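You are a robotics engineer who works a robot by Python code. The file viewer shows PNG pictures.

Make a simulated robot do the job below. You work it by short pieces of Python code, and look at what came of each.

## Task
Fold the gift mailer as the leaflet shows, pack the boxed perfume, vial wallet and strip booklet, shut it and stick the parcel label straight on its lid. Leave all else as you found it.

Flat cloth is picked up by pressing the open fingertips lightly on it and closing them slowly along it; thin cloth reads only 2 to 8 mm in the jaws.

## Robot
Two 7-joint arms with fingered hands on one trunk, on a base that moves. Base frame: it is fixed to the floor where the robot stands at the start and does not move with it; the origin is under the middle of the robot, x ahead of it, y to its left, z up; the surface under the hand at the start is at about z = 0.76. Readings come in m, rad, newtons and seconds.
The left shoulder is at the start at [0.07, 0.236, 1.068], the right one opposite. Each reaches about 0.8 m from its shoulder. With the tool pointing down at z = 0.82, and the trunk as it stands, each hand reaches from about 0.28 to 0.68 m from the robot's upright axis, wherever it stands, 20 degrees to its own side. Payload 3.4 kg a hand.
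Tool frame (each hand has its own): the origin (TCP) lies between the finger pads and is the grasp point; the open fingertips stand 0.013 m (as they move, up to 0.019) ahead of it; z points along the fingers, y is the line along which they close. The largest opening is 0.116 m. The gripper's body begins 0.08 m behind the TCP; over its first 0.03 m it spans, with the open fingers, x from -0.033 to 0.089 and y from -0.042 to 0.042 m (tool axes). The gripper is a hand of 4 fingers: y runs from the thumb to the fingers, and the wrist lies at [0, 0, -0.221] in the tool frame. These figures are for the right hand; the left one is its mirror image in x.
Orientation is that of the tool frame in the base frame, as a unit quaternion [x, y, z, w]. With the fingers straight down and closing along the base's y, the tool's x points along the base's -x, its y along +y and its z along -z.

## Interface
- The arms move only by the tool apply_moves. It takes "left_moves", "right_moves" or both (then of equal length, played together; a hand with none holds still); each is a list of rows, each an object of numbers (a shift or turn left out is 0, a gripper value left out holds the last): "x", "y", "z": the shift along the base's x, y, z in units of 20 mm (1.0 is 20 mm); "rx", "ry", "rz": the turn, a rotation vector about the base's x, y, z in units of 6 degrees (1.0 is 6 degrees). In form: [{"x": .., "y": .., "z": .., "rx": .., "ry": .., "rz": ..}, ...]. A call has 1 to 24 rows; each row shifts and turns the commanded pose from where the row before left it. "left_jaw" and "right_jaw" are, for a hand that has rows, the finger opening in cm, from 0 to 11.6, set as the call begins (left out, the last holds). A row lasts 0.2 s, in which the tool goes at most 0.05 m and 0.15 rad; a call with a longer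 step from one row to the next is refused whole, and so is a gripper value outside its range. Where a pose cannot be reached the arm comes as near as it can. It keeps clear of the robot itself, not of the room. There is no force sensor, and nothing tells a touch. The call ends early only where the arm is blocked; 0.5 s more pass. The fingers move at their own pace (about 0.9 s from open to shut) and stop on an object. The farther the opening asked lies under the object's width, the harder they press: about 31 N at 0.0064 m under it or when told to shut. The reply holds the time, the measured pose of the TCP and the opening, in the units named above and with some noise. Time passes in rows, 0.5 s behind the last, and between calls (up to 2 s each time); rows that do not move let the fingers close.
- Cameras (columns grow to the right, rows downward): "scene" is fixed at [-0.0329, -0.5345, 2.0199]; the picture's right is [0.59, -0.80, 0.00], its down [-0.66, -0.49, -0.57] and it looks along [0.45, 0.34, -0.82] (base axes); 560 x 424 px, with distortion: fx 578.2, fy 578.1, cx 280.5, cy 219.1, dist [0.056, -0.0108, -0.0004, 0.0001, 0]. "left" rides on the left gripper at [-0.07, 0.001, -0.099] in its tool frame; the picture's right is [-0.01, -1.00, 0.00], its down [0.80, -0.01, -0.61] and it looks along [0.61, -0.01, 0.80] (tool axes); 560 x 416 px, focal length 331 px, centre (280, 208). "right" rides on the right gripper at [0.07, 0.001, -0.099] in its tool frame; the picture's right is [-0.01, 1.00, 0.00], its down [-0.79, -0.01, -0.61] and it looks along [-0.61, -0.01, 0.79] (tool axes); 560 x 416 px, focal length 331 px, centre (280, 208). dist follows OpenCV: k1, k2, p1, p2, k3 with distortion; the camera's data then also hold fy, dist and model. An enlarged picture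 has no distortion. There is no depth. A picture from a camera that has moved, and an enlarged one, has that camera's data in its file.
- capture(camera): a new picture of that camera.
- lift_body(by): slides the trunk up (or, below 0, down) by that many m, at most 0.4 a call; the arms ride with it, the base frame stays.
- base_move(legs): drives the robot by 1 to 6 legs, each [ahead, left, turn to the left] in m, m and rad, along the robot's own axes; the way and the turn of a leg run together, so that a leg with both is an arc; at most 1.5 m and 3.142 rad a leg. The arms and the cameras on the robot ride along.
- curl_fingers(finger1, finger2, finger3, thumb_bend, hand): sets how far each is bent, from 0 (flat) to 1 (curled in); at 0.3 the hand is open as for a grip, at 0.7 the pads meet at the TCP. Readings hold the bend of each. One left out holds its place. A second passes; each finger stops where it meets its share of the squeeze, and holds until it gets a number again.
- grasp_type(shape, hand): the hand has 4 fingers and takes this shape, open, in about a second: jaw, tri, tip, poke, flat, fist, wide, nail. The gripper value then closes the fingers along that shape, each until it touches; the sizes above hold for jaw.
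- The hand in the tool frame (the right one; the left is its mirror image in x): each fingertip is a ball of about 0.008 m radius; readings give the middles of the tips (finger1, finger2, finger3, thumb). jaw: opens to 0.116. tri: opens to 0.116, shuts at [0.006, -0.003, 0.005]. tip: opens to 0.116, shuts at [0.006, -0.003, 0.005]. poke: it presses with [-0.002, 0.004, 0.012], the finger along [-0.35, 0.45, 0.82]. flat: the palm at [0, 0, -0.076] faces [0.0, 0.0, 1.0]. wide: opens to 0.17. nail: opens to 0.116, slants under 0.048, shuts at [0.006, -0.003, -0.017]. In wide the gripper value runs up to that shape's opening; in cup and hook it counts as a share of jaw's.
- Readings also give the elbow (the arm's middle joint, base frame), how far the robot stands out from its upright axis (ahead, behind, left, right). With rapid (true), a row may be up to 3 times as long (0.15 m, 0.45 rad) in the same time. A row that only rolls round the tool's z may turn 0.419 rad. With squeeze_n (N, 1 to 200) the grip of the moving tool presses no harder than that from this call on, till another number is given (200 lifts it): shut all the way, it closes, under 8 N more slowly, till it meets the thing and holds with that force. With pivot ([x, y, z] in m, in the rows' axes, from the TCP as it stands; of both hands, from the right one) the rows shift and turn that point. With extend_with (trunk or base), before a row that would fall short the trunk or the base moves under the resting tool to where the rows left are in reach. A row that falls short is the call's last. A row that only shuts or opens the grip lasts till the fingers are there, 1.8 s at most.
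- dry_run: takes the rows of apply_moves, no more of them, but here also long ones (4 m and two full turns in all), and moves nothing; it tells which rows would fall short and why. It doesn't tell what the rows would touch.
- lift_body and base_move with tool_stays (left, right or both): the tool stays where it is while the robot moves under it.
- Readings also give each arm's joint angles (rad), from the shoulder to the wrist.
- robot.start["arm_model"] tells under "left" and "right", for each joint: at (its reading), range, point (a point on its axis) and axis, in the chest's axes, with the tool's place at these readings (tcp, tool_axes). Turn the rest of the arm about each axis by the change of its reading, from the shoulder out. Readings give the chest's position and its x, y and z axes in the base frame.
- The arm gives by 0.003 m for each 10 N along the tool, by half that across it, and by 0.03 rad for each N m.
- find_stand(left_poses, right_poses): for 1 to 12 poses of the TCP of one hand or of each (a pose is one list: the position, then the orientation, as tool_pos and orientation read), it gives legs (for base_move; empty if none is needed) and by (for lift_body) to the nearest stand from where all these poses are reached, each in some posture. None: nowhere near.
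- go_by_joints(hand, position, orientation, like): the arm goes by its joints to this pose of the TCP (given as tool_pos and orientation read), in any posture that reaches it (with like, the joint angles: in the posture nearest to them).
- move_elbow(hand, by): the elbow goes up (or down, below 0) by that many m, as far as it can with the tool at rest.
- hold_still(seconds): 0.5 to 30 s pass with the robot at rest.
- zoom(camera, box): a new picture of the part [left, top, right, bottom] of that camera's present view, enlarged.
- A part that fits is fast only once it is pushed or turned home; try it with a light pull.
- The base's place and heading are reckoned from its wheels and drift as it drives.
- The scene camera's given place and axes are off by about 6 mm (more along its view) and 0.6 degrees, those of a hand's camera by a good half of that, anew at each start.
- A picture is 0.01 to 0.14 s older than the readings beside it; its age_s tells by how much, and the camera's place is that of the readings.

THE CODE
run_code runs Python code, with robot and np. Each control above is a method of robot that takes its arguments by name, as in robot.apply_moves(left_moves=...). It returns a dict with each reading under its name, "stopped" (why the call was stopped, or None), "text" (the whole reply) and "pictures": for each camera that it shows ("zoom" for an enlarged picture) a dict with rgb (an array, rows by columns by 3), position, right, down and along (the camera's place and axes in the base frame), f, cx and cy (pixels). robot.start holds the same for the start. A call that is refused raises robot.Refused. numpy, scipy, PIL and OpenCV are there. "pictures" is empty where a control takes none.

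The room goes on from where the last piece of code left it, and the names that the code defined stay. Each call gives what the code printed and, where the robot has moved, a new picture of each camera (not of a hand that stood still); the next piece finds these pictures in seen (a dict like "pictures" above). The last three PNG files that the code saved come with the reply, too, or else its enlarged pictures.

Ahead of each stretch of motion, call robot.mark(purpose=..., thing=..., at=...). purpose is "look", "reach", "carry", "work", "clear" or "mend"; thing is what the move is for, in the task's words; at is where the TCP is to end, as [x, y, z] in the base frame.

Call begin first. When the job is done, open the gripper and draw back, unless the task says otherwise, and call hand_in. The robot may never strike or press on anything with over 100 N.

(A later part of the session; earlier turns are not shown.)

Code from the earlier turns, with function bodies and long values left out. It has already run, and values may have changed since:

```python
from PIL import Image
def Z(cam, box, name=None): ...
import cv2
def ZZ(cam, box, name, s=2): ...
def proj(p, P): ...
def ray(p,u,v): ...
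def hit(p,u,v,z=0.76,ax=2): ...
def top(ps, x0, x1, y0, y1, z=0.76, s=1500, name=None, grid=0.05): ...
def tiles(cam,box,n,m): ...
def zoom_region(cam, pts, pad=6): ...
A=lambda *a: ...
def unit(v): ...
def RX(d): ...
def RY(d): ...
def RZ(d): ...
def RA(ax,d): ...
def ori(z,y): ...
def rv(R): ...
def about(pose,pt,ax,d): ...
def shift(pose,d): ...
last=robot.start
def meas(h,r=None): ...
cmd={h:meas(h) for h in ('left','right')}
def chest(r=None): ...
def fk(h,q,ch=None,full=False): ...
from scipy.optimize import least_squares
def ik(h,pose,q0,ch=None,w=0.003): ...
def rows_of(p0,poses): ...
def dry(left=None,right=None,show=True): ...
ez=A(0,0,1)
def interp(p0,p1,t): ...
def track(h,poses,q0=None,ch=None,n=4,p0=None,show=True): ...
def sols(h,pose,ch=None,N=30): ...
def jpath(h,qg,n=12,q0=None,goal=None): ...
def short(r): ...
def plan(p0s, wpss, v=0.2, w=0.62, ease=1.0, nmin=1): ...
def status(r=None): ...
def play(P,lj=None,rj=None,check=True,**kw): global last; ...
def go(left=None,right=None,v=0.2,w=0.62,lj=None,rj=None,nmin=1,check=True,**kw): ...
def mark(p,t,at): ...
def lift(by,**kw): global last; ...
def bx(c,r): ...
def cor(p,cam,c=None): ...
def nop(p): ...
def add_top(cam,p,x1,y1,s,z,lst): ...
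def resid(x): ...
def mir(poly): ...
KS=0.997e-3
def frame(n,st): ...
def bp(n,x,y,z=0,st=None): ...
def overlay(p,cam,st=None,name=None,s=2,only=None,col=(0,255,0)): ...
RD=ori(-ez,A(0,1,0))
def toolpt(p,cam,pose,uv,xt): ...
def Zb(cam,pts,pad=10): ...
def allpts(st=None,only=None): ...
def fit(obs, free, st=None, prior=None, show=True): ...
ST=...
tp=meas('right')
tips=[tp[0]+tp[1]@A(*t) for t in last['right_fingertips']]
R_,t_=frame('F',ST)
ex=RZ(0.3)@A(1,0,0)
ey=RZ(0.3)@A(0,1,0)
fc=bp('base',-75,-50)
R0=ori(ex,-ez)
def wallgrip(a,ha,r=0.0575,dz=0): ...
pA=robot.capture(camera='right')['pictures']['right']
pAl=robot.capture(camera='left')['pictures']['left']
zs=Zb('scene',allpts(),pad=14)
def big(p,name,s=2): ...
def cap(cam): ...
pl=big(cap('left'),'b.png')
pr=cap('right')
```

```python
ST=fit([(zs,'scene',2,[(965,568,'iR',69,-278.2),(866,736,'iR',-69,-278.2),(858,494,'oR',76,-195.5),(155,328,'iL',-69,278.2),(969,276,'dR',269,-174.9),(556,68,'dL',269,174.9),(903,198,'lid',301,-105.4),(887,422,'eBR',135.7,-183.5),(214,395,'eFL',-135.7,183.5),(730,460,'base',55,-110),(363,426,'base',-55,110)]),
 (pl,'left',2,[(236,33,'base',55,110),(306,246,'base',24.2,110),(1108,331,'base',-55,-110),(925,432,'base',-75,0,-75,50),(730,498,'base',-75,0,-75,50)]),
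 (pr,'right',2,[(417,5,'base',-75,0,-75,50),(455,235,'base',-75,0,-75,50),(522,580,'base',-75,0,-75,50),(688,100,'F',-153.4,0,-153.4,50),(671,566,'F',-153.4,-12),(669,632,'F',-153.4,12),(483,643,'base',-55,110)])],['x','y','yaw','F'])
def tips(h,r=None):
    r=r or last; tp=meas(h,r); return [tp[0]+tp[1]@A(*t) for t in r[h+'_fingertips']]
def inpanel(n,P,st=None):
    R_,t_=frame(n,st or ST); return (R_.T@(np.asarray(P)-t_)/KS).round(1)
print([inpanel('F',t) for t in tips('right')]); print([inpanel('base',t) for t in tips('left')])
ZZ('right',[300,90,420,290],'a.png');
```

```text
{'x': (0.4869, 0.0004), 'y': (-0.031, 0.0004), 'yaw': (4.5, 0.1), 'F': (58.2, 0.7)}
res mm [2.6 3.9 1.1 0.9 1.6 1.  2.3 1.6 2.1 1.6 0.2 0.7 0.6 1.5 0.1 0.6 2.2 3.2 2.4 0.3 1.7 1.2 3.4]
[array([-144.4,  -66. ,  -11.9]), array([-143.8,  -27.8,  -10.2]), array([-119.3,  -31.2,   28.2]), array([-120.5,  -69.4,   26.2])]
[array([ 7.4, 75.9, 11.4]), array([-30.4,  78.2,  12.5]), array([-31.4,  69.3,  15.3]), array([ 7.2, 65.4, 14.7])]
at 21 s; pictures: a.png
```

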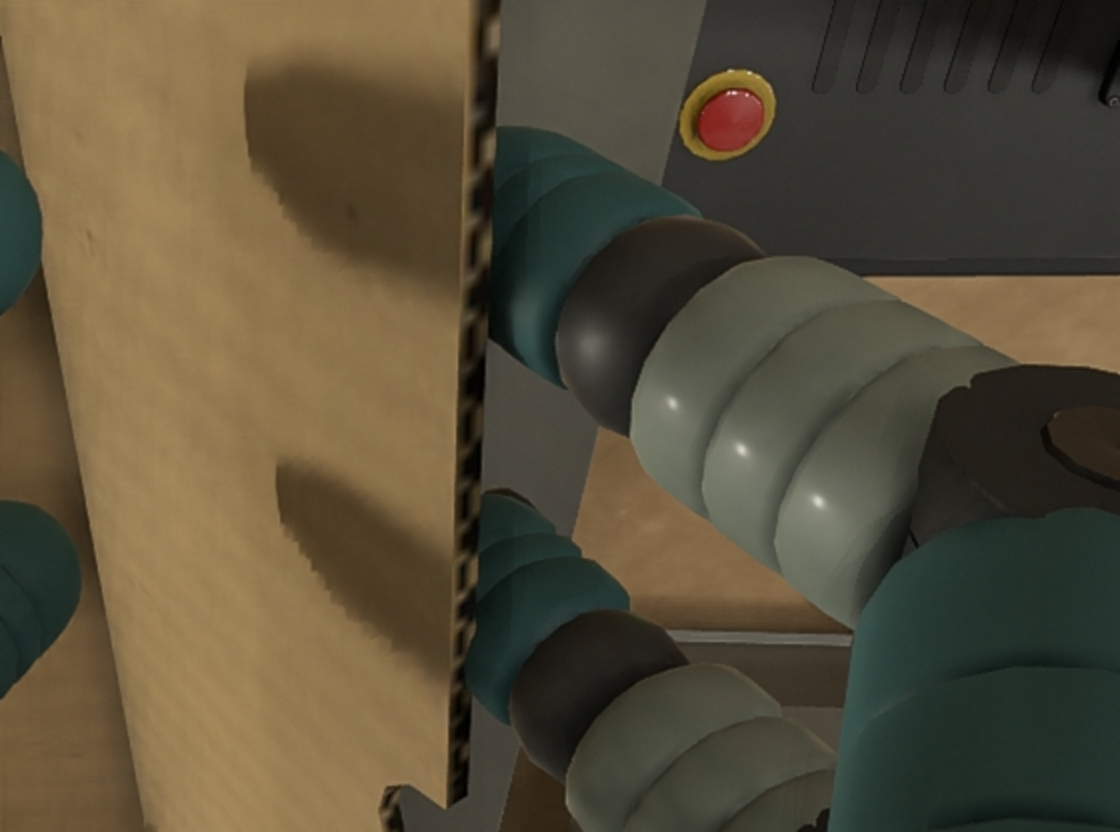

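```python
def axes(st=None):
    R,_=frame('base',st or ST); return R[:,0],R[:,1],R[:,2]
def Fgrip(st,ha,r=61,y=-48,dz=0.0):
    # right hand on the front wall; ha: hand angle in the world (90 = straight down)
    e_x,e_y=RZ(st['yaw'])@A(1,0,0),RZ(st['yaw'])@A(0,1,0)
    R=RA(e_y,ha)@ori(e_x,-ez)
    return (bp('F',-75-r,y,0,st)-0.004*R[:,2]+A(0,0,dz),R)
g1=Fgrip(ST,72)
ST2=dict(ST,x=0.43,y=-0.03,yaw=0.0)
g2=Fgrip(ST2,72,dz=0.001)
pL=(bp('B',122,75,0,ST2)+A(0,0,0.0012+0.013),RD)
mark('mend','gift mailer front wall',g1[0])
upL=(cmd['left'][0]+A(0.012,0.003,0.035),RZ(0)@RX(-14)@RD)
go(left=[upL],right=[g1],v=0.08,w=0.4,lj=10,squeeze_n=25)
go(right=[g1],rj=0,nmin=1)
status(); print(last['right_fingertips'])
mark('carry','gift mailer',g2[0])
go(left=[shift(pL,(0,0,0.014))],right=[g2],v=0.08,w=0.3)
status()
ST=ST2
overlay(Zb('scene',allpts(),pad=14),'scene',name='a.png'); overlay(cap('right'),'right',name='b.png'); overlay(cap('left'),'left',name='c.png');
```

```text
left [0.4825 0.0431 0.811 ] err mm [ 0.9 -0.9  1.6] deg [-0.  -0.2  0.4] w 0.1002 q [ 1.33  0.49 -1.72  1.53 -1.66  1.08 -0.53] elb [0.32 0.34 1.12]
right [ 0.3815 -0.087   0.8172] err mm [-1.4  0.1  0.9] deg [-0.1  0.1  0.2] w 0.0 q [ 0.71  0.68 -1.28  2.18  0.57 -1.6  -1.88] elb [ 0.23 -0.38  1.01]
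stopped None t 25.0 chest [0.0033, -0.0008, 1.1788] base [-0.0016, -0.0011, -0.0]
[[0.0191, 0.0089, 0.0041], [-0.0189, 0.0095, 0.0042], [-0.0193, -0.0038, 0.0022], [0.0185, -0.0032, 0.0033]]
left [0.5505 0.0452 0.7913] err mm [-1.1  0.4  2.3] deg [-0.  -0.1  0.2] w 0.1002 q [ 1.34  0.13 -1.76  0.95 -1.64  1.25 -0.71] elb [0.34 0.25 1.11]
right [ 0.3207 -0.0805  0.8176] err mm [-1.3 -2.6  0.3] deg [0.2 0.2 0.3] w 0.0 q [ 0.64  0.65 -1.36  2.33  0.45 -1.73 -1.68] elb [ 0.21 -0.38  0.99]
stopped None t 27.7 chest [0.0034, -0.0011, 1.1788] base [-0.0016, -0.0011, -0.0]
at 28 s; pictures: scene, right, left, a.png, b.png, c.png
```

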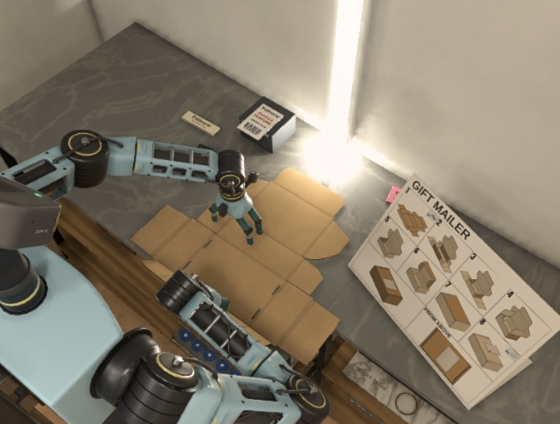

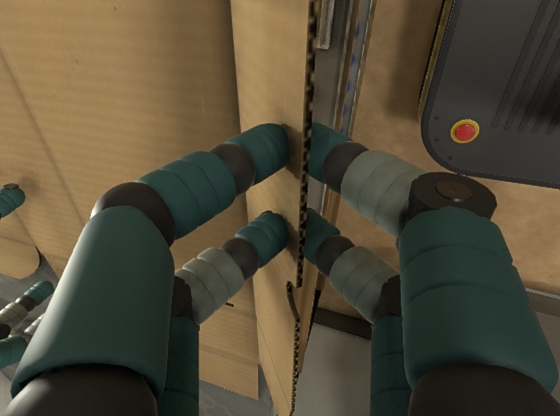

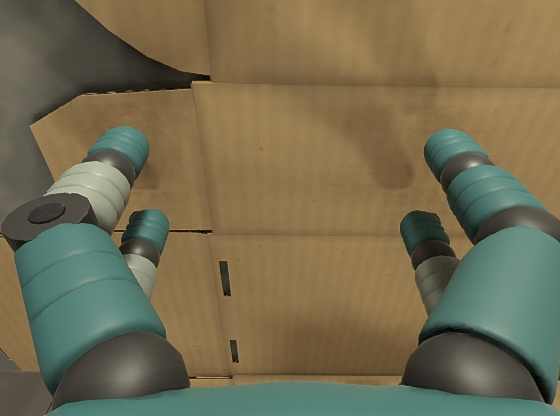

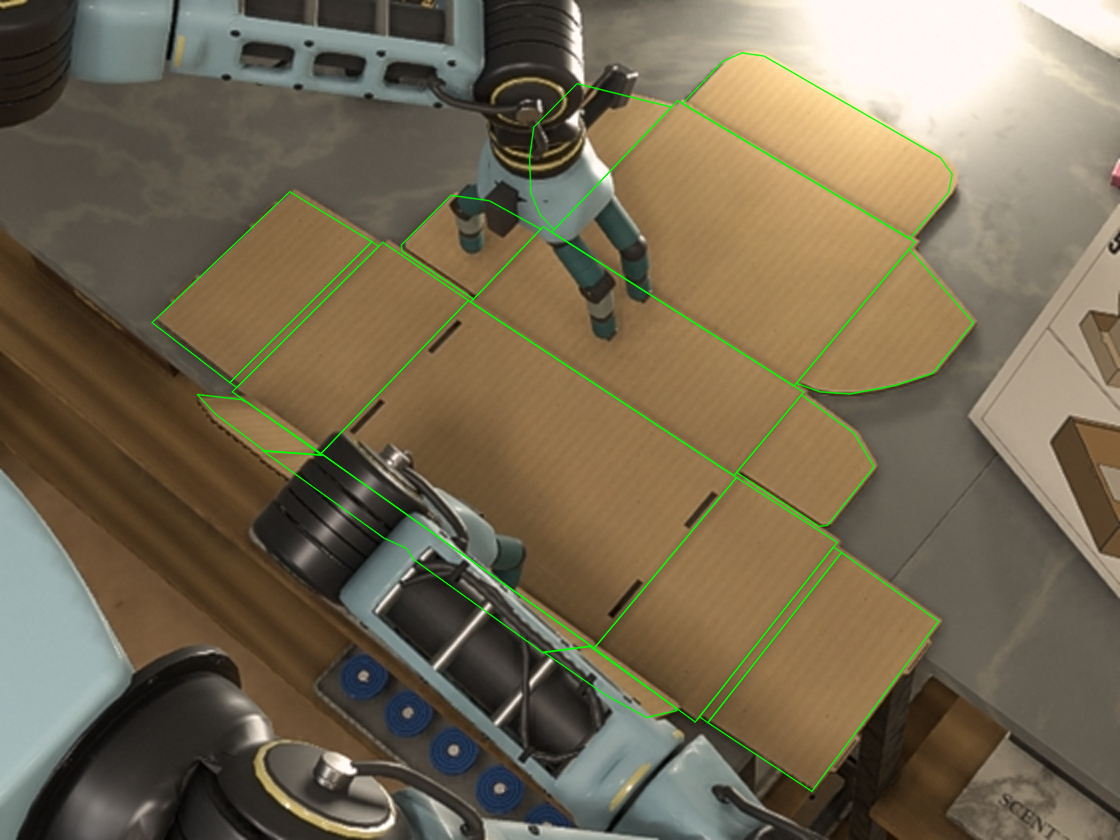

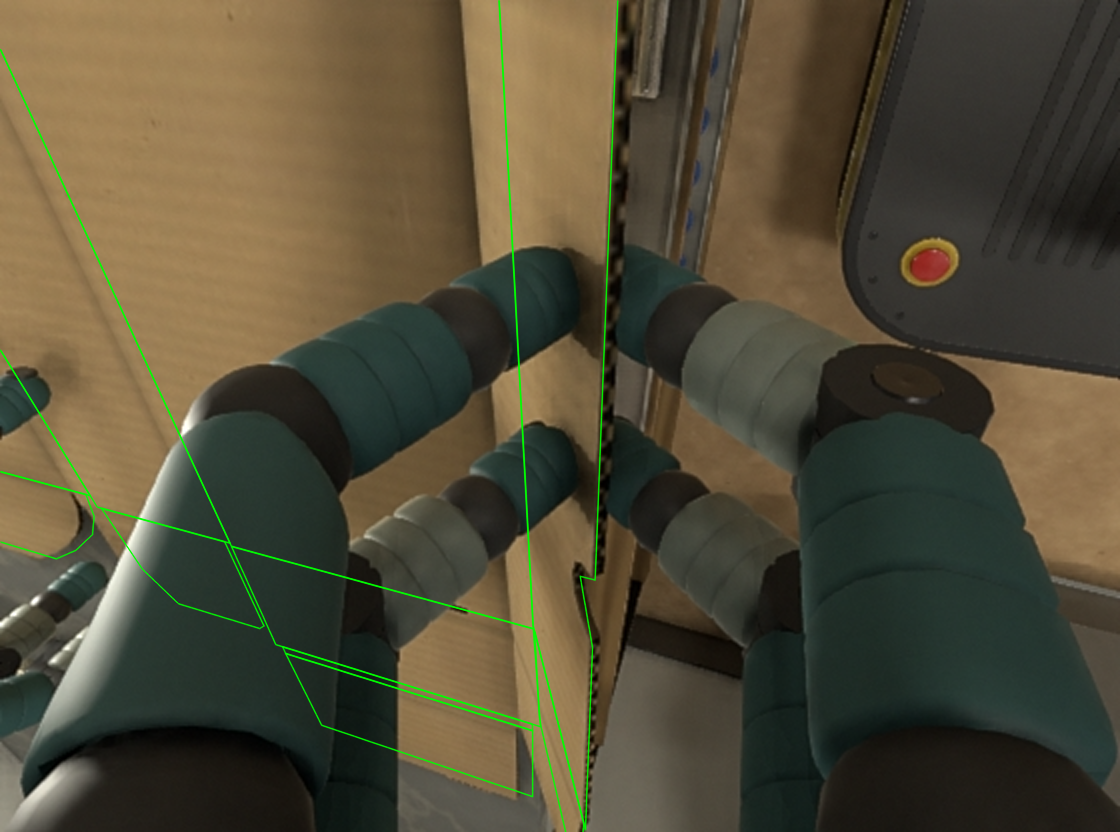

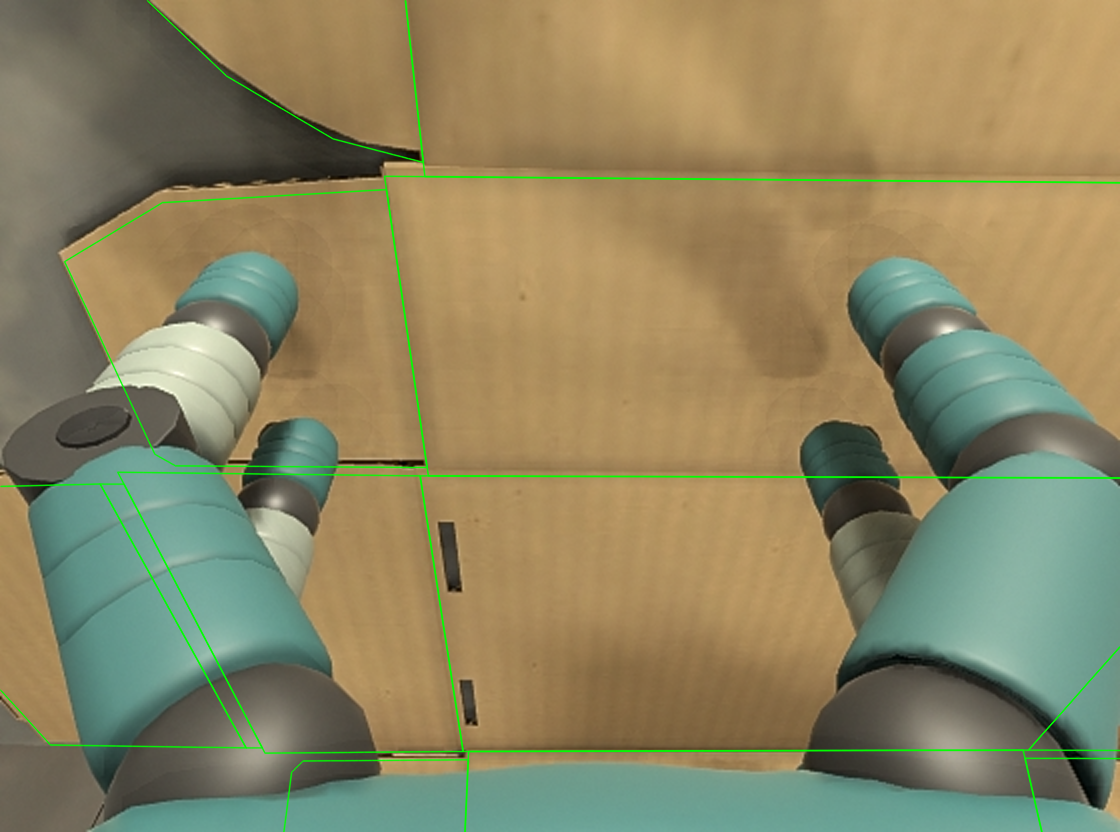

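```python
pr=cap('right'); pl=cap('left')
st=fit([(pl,'left',2,[(446,522,'base',55,110),(455,591,'base',24.2,110),(472,725,'base',-55,110),(384,163,'B',154.1,113.3),(60,252,'eBL',135.7,183.5),(1000,473,'base',75,0,75,50)]),
 (pr,'right',2,[(462,5,'base',-75,0,-75,50),(478,235,'base',-75,0,-75,50),(516,660,'base',-75,0,-75,50),(623,100,'F',-153.4,0,-153.4,50),(599,579,'F',-153.4,-12),(596,645,'F',-153.4,12),(517,797,'iL',-69,278.2)])],['x','y','z','yaw','pitch','F'],prior={'z':0.002,'pitch':2})
print([inpanel('F',t,st) for t in tips('right')])
tp=meas('right'); Pp=inpanel('F',tp[0]+0.004*tp[1][:,2],st); print(Pp)
```

```text
{'x': (0.4363, 0.0007), 'y': (-0.0308, 0.0006), 'z': (0.7647, 0.0007), 'yaw': (-0.2, 0.2), 'pitch': (-0.1, 0.5), 'F': (52.3, 1.0)}
res mm [0.3 0.6 0.6 2.8 3.6 0.6 0.9 1.5 0.4 0.  0.6 0.3 1. ]
[array([-141. ,  -69.5,   -9.3]), array([-141.4,  -31.4,  -10.1]), array([-138.8,  -30.9,    3.1]), array([-137.6,  -68.8,    2.4])]
[-138.2  -50.3   -1. ]
at 28 s; pictures: none, as the robot has not moved
```

```python
ST.update(x=0.436,y=-0.031,yaw=-0.2)
pL=(bp('B',120,75,0,ST)+A(0,0,0.0012+0.013),RD)
mark('reach','gift mailer back wall',pL[0])
go(left=[shift(pL,(0,0,-0.0065))],v=0.05)
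status(); print(last['left_fingertips'])
seq=[(66,75,.004),(80,81,.004),(95,88,.003),(110,96,.003),(124,103,.002),(138,110,.002)]
W=[Fgrip(dict(ST,F=a),ha,r=63,y=-49,dz=dz) for a,ha,dz in seq]
mark('work','fold front wall up',W[-1][0])
ok=go(right=W,v=0.045,w=0.35)
status(); print(last['right_fingertips'],last['left_fingertips'])
overlay(cap('right'),'right',dict(ST,F=135),name='a.png'); pA=cap('right'); pAl=cap('left'); overlay(pAl,'left',dict(ST,F=135),name='b.png');
```

```text
left [0.5544 0.043  0.7748] err mm [-1.5 -0.4  6.3] deg [-0.   0.   0.2] w 0.1 q [ 1.3   0.08 -1.76  0.84 -1.64  1.23 -0.77] elb [0.33 0.23 1.1 ]
right [ 0.3209 -0.0797  0.8185] err mm [-1.1 -1.8  1.2] deg [-0.1 -0.2  0.1] w 0.0 q [ 0.64  0.65 -1.36  2.33  0.44 -1.73 -1.68] elb [ 0.21 -0.38  0.99]
stopped None t 29.1 chest [0.0019, -0.001, 1.1782] base [-0.0016, -0.0011, -0.0]
[[-0.0185, 0.0588, 0.005], [0.0189, 0.0594, 0.0049], [0.019, -0.0574, 0.0052], [-0.0187, -0.0588, 0.0051]]
left [0.5556 0.0444 0.7751] err mm [-0.3  1.   6.6] deg [-0.3 -0.1  0.1] w 0.0976 q [ 1.3   0.08 -1.76  0.83 -1.64  1.23 -0.78] elb [0.33 0.23 1.1 ]
right [ 0.4054 -0.0803  0.812 ] err mm [-3.7 -0.5  3.4] deg [0.1 0.3 0.2] w 0.0 q [ 0.89  0.37 -1.14  1.46  1.23 -1.83 -2.16] elb [ 0.28 -0.31  1.02]
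stopped None t 32.2 chest [0.0018, -0.0005, 1.1781] base [-0.0016, -0.0011, -0.0]
[[0.019, 0.0062, 0.0022], [-0.0186, 0.0062, 0.0023], [-0.019, -0.0062, 0.0042], [0.0186, -0.0065, 0.0049]] [[-0.0182, 0.0593, 0.0038], [0.0194, 0.0606, 0.0029], [0.0188, -0.0564, 0.0042], [-0.0184, -0.0565, 0.0048]]
at 32 s; pictures: scene, right, left, a.png, b.png
```

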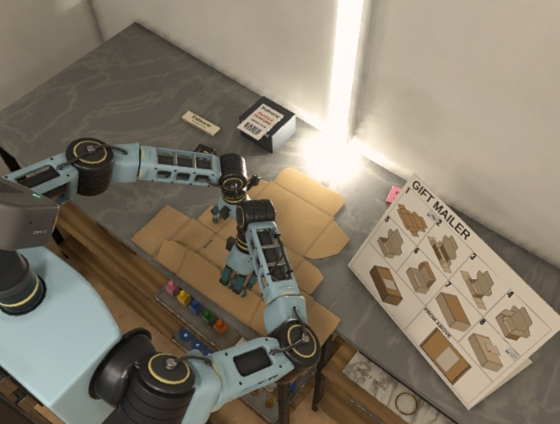

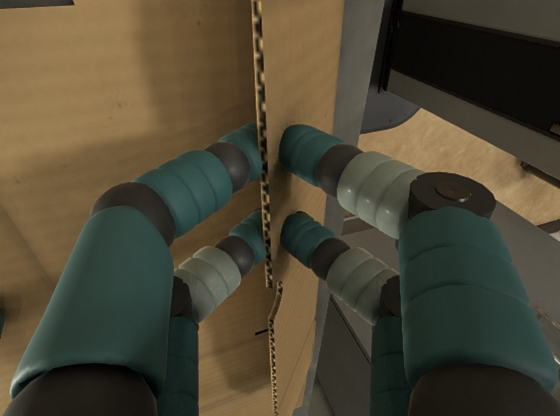

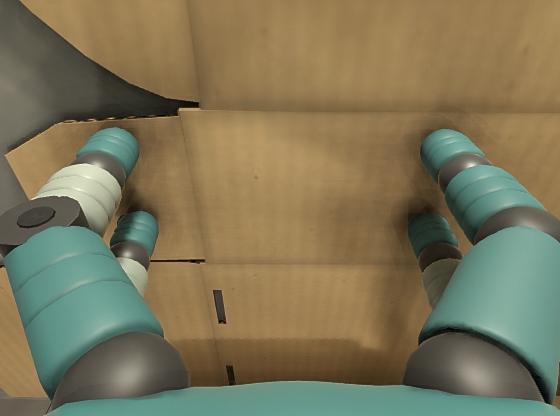

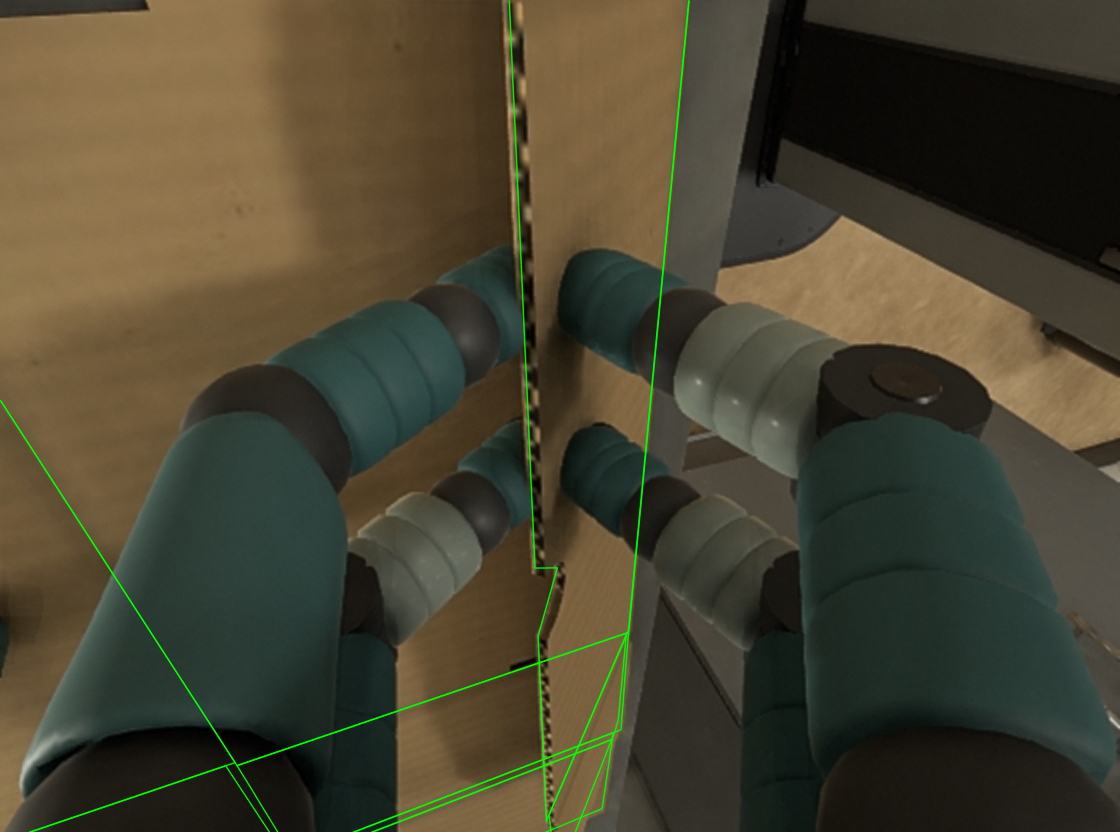

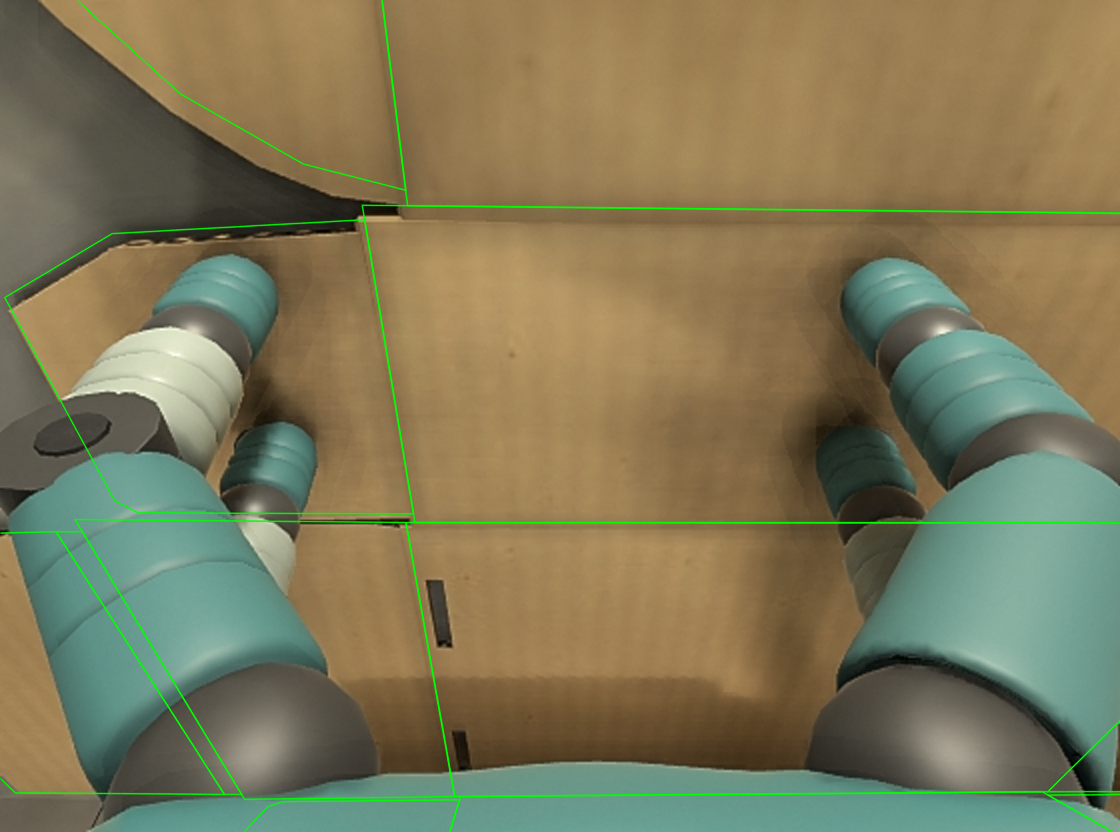

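```python
W=[Fgrip(dict(ST,F=a),ha,r=61,y=-49,dz=0.002) for a,ha in [(122,102),(106,96),(90,90)]]
mark('work','fold front wall up',W[-1][0])
go(right=W,v=0.05,w=0.35,rj=3.6)
status(); print(last['right_fingertips'])
ST.update(x=0.434,F=90)
pr=cap('right'); overlay(pr,'right',name='a.png'); zs=Zb('scene',allpts(),pad=14); overlay(zs,'scene',name='b.png');
```

```text
left [0.5551 0.0428 0.7747] err mm [-0.8 -0.6  6.2] deg [ 0.  -0.3  0.1] w 0.099 q [ 1.3   0.08 -1.76  0.84 -1.64  1.23 -0.76] elb [0.33 0.23 1.1 ]
right [ 0.3604 -0.0797  0.8281] err mm [-0.7 -0.1  0.5] deg [0.1 0.1 0. ] w 0.0358 q [ 0.79  0.58 -1.21  2.04  0.95 -1.74 -1.85] elb [ 0.25 -0.36  1.02]
stopped None t 35.2 chest [0.0027, 0.0007, 1.179] base [-0.0016, -0.0011, -0.0]
[[0.0188, 0.027, 0.0053], [-0.0186, 0.0272, 0.0054], [-0.0195, -0.0268, 0.0054], [0.0191, -0.0264, 0.0049]]
at 35 s; pictures: scene, right, a.png, b.png
```

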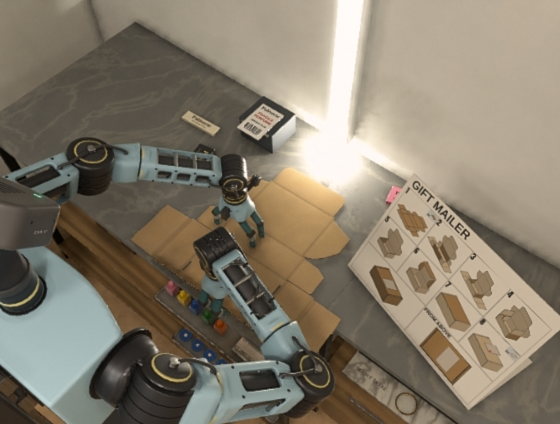

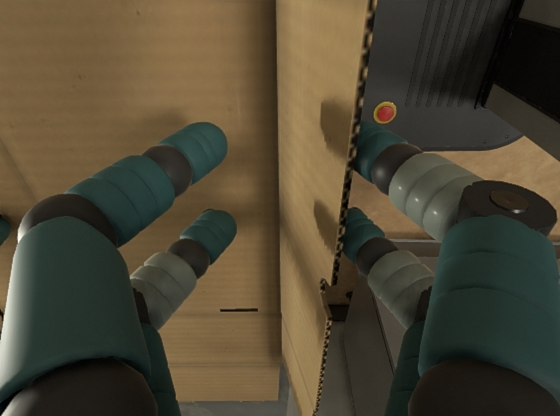

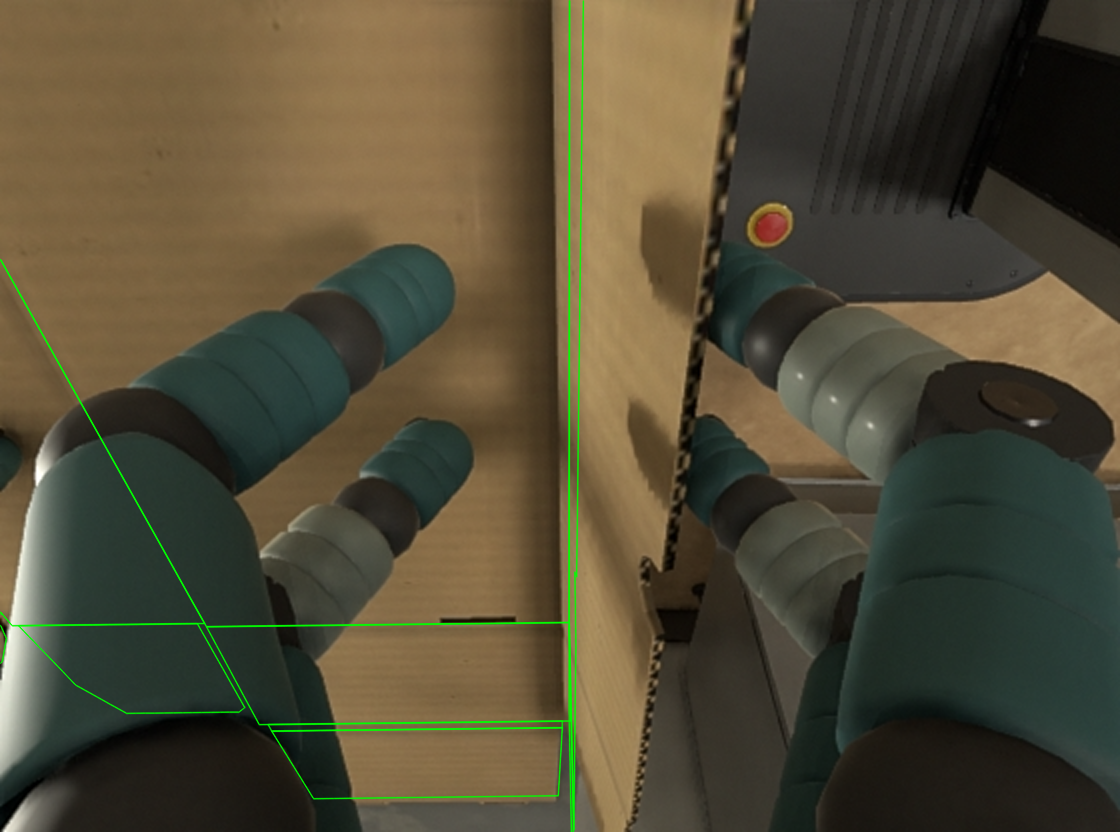

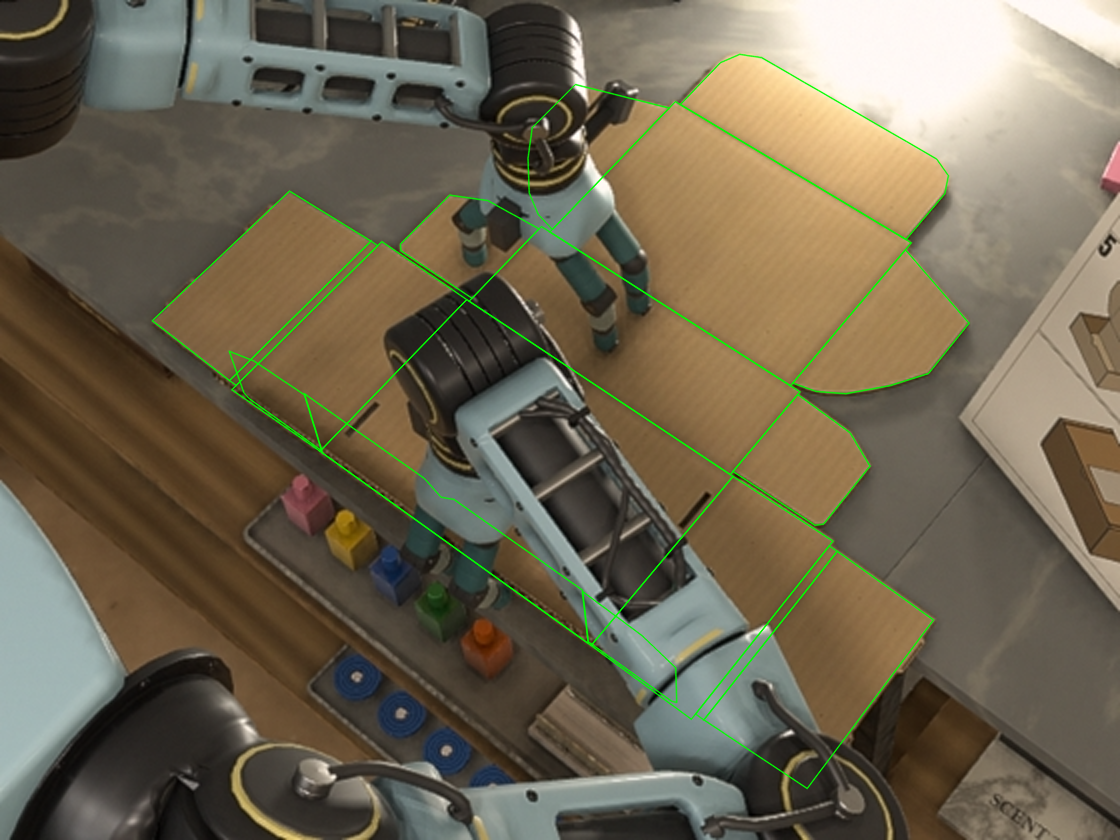

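```python
st=fit([(pr,'right',2,[(553,5,'base',-75,0,-75,50),(557,400,'base',-75,0,-75,50),(732,100,'F',-153.4,0,-153.4,50),(669,571,'F',-153.4,-12),(659,643,'F',-153.4,12),(559,802,'iL',-69,278.2)])],['x','y','yaw','F'],prior={'x':.002,'y':.002,'yaw':.5})
print([inpanel('F',t,st) for t in tips('right')])
mark('look','gift mailer front wall',cmd['right'][0])
go(right=[cmd['right']],rj=9,nmin=1)
status()
pr=big(cap('right'),'a.png')
```

```text
{'x': (0.4364, 0.0009), 'y': (-0.0274, 0.0016), 'yaw': (0.2, 0.2), 'F': (73.9, 1.0)}
res mm [0.3 1.4 0.2 0.3 0.8 2. ]
[array([-142.7,  -70.8,  -10.3]), array([-142.6,  -33.2,  -10.2]), array([-127.5,  -32.7,   41.8]), array([-128.2,  -71.4,   41.3])]
left [0.555  0.0424 0.775 ] err mm [-0.9 -1.   6.5] deg [ 0.1 -0.2  0.1] w 0.1002 q [ 1.3   0.07 -1.76  0.83 -1.64  1.23 -0.77] elb [0.33 0.23 1.1 ]
right [ 0.3614 -0.0796  0.8279] err mm [ 0.3 -0.   0.3] deg [0.1 0.1 0. ] w 0.0902 q [ 0.79  0.57 -1.21  2.03  0.95 -1.74 -1.86] elb [ 0.25 -0.36  1.01]
stopped None t 36.7 chest [0.0028, 0.0005, 1.179] base [-0.0016, -0.0011, -0.0]
at 37 s; pictures: scene, right, a.png
```

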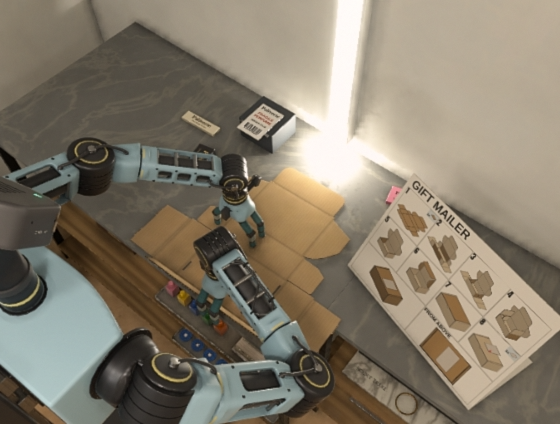

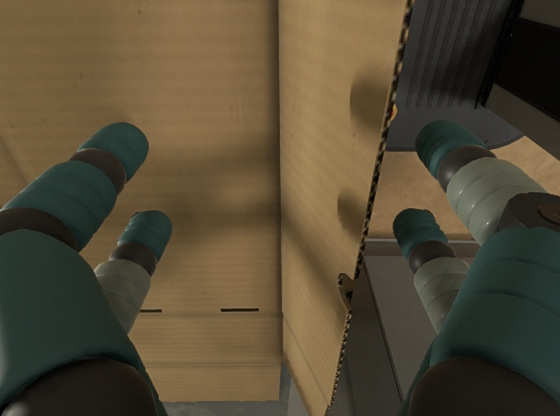

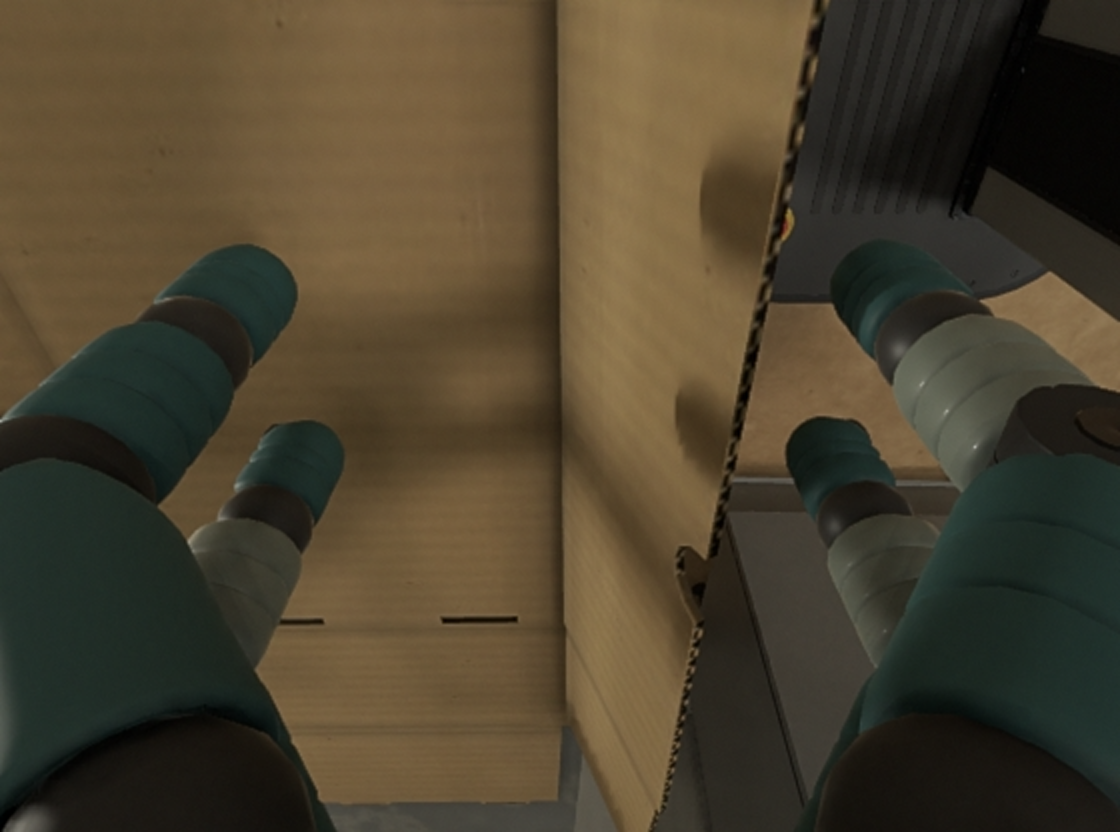

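```python
st=fit([(pr,'right',2,[(557,5,'base',-75,0,-75,50),(562,400,'base',-75,0,-75,50),(802,100,'F',-153.4,0,-153.4,50),(710,561,'F',-153.4,-12),(698,627,'F',-153.4,12),(559,800,'iL',-69,278.2)])],['x','y','yaw','F'],prior={'x':.002,'y':.002,'yaw':.5})
def edgecol(p,row=50,c0=360,c1=440):
    g=p['rgb'][row-8:row+8,c0:c1].astype(float).mean(0); b=g[:,0]-g[:,2]
    return c0+np.where(b>25)[0].max()
print(edgecol(pr))
last=robot.hold_still(seconds=3); p2=cap('right'); print(edgecol(p2))
big(p2,'a.png');
```

```text
{'x': (0.4372, 0.0009), 'y': (-0.0275, 0.0016), 'yaw': (0.1, 0.2), 'F': (67.1, 1.1)}
res mm [0.7 0.8 0.4 0.4 0.1 1. ]
399
400
at 40 s; pictures: scene, a.png
```

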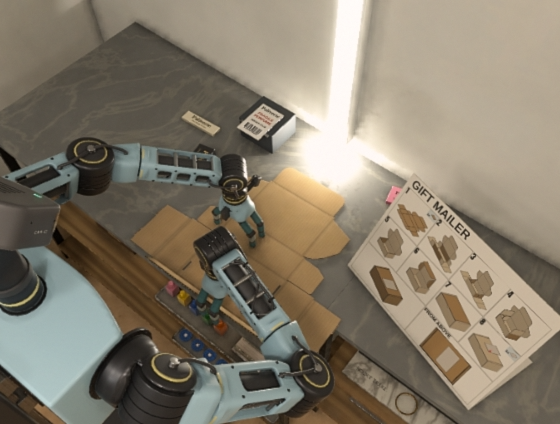

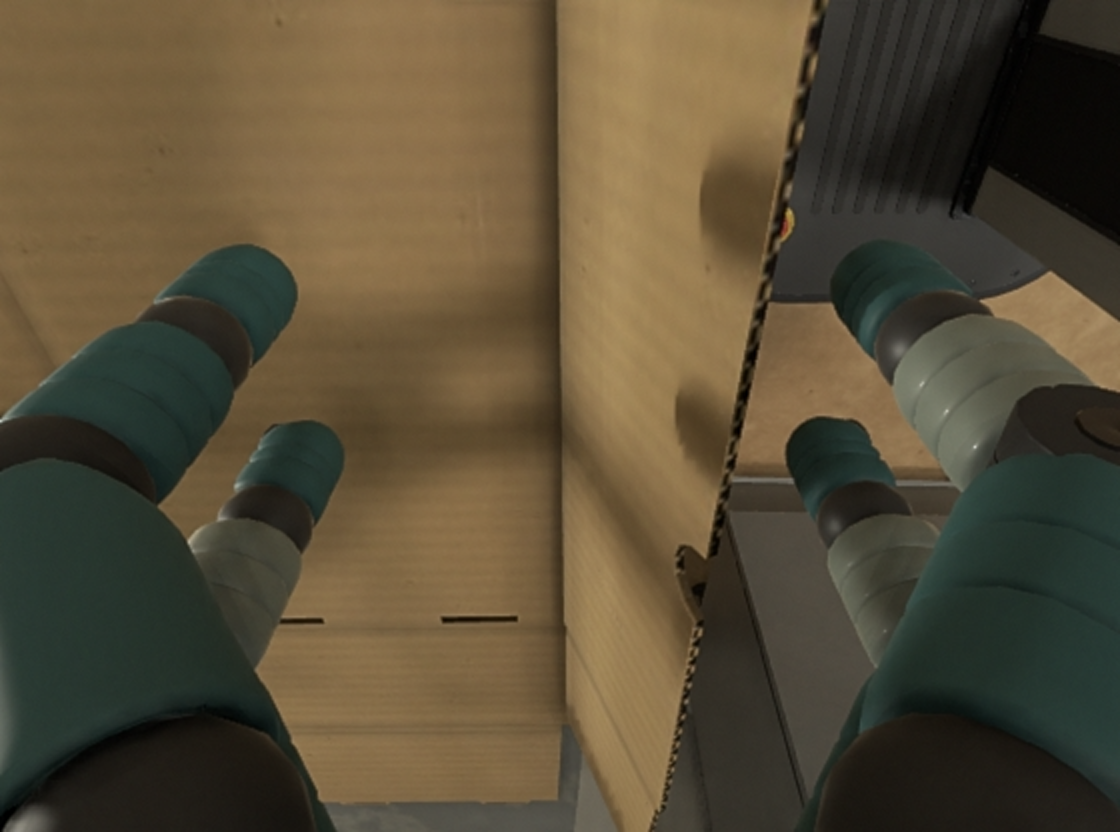

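```python
ST.update(x=0.436,y=-0.030,yaw=0.0,F=67)
RRx=ori(-ez,A(-1,0,0))   # right hand down, closing along x, camera to the right
def Fpush(a,r,off=9.5,half=0.053):
    c=bp('F',-75-r,-49,-off,dict(ST,F=a)); return (c+A(half,0,0.005),RRx)
W=[Fpush(a,r) for a,r in [(68,68),(85,67),(102,65),(120,63),(138,61),(156,59),(173,57)]]
print([w[0] for w in W])
mark('work','fold front wall up',W[-1][0])
go(right=W,v=0.06)
status(); print(last['right_fingertips'])
pA=big(cap('right'),'a.png'); overlay(pA,'right',dict(ST,F=172),name='a.png')
tA=tips('right'); print([inpanel('base',t) for t in tA])
W=[Fpush(a,r) for a,r in [(156,59),(138,61),(120,63),(102,64)]]+[Fgrip(dict(ST,F=87),90,r=63,y=-49)]
go(right=W,v=0.09)
status()
pr=cap('right'); overlay(pr,'right',dict(ST,F=86),name='b.png');
```

```text
[array([ 0.38  , -0.0789,  0.8251]), array([ 0.399 , -0.0789,  0.8315]), array([ 0.4184, -0.0789,  0.8312]), array([ 0.4374, -0.0789,  0.8249]), array([ 0.4531, -0.0789,  0.8135]), array([ 0.4641, -0.0789,  0.7984]), array([ 0.4695, -0.0789,  0.7821])]
left [0.5537 0.0438 0.7754] err mm [-2.2  0.4  6.9] deg [ 0.  -0.3  0.2] w 0.0995 q [ 1.29  0.07 -1.76  0.82 -1.64  1.23 -0.78] elb [0.34 0.23 1.1 ]
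right [ 0.465  -0.0796  0.7992] err mm [-4.5 -0.7 17.1] deg [0.4 4.  0.3] w 0.091 q [ 0.92  0.38 -1.18  1.46  1.02 -1.63 -2.19] elb [ 0.29 -0.31  1.03]
stopped None t 42.8 chest [-0.0015, -0.0001, 1.1788] base [-0.0016, -0.0011, -0.0]
[[0.0183, 0.0618, 0.0019], [-0.019, 0.0621, 0.0027], [-0.0189, -0.0514, 0.0053], [0.0196, -0.0539, 0.0049]]
[array([-32.8, -68.5,  40.8]), array([-33.3, -31. ,  40.3]), array([ 80. , -30.5,  29.8]), array([ 82.8, -69.1,  29.7])]
left [0.5552 0.0434 0.7736] err mm [-0.7  0.   5.1] deg [ 0.  -0.1 -0. ] w 0.0982 q [ 1.3   0.08 -1.76  0.84 -1.64  1.23 -0.76] elb [0.33 0.23 1.1 ]
right [ 0.3565 -0.0798  0.829 ] err mm [-1.4 -0.9  1.5] deg [ 0.1  0.1 -0.2] w 0.0901 q [ 0.79  0.58 -1.22  2.05  0.95 -1.74 -1.84] elb [ 0.25 -0.37  1.02]
stopped None t 47.0 chest [0.002, 0.0006, 1.1786] base [-0.0016, -0.0011, -0.0]
at 47 s; pictures: scene, right, a.png, b.png
```

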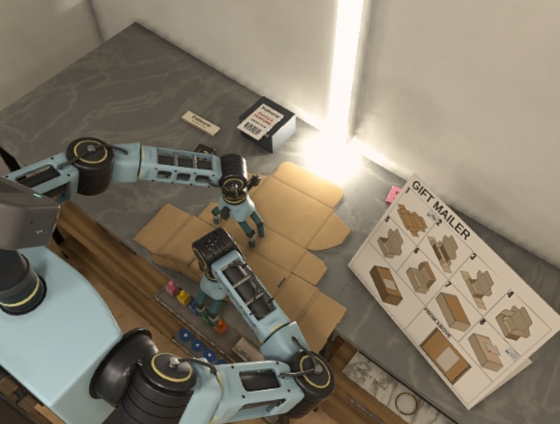

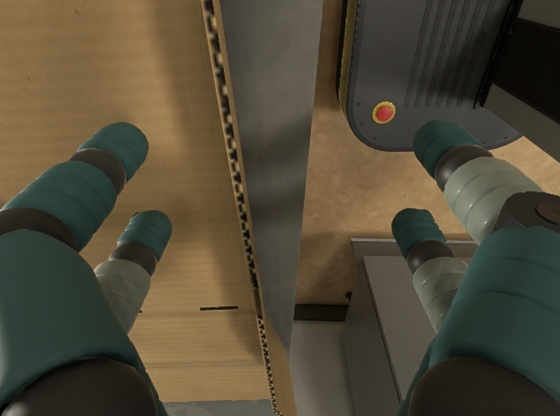

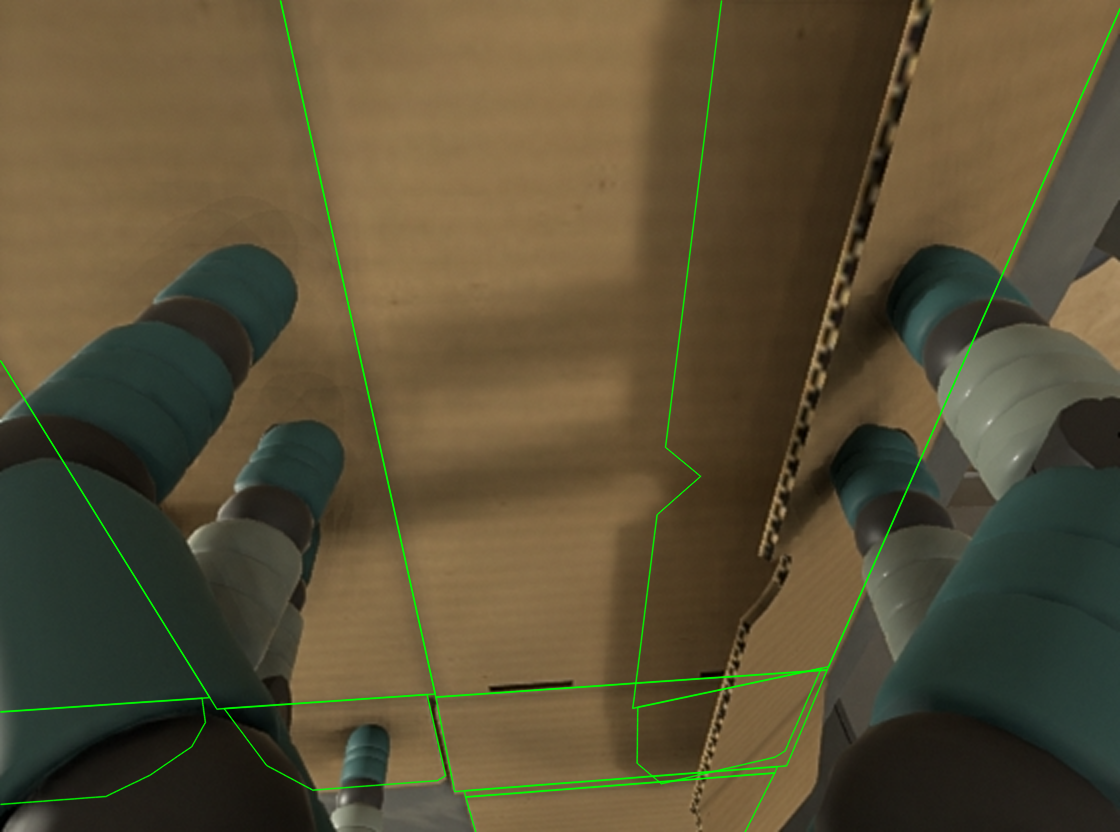

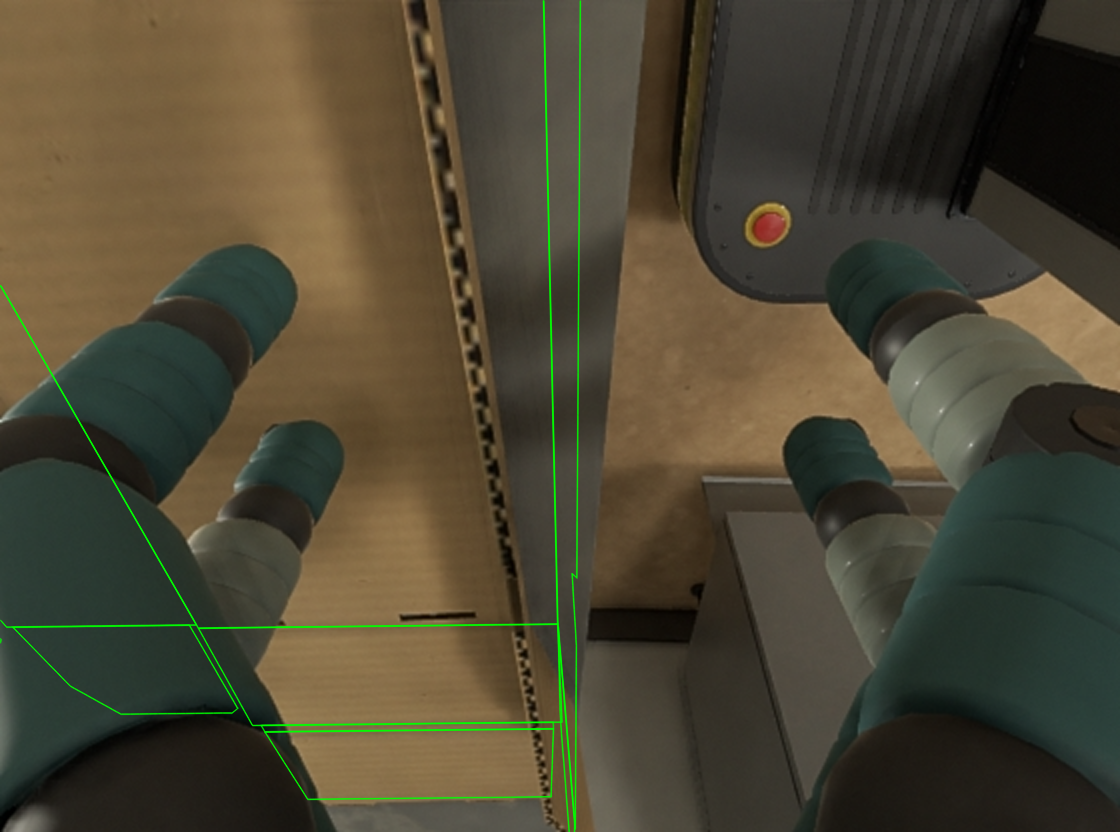

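```python
stA=fit([(pA,'right',2,[(530,686,'base',39.6,110,39.6,111),(490,689,'base',55,110),(572,684,'base',24.2,110),(826,669,'base',-75,0,-75,50),(1035,200,'base',-75,0,-75,50),(897,100,'F',-153.4,0,-153.4,50),(766,556,'F',-153.4,-12),(742,626,'F',-153.4,12)][1:])],['x','y','yaw','F'],dict(ST,F=135),prior={'x':.01,'y':.005,'yaw':3})
zs=Zb('scene',allpts(),pad=18); big(zs,'a.png'); pl=big(cap('left'),'b.png'); big(pr,'c.png');
```

```text
{'x': (0.4357, 0.0009), 'y': (-0.028, 0.0013), 'yaw': (-0.1, 0.5), 'F': (144.4, 0.9)}
res mm [0.4 0.5 0.5 0.3 0.3 0.7 0.5]
at 47 s; pictures: a.png, b.png, c.png
```

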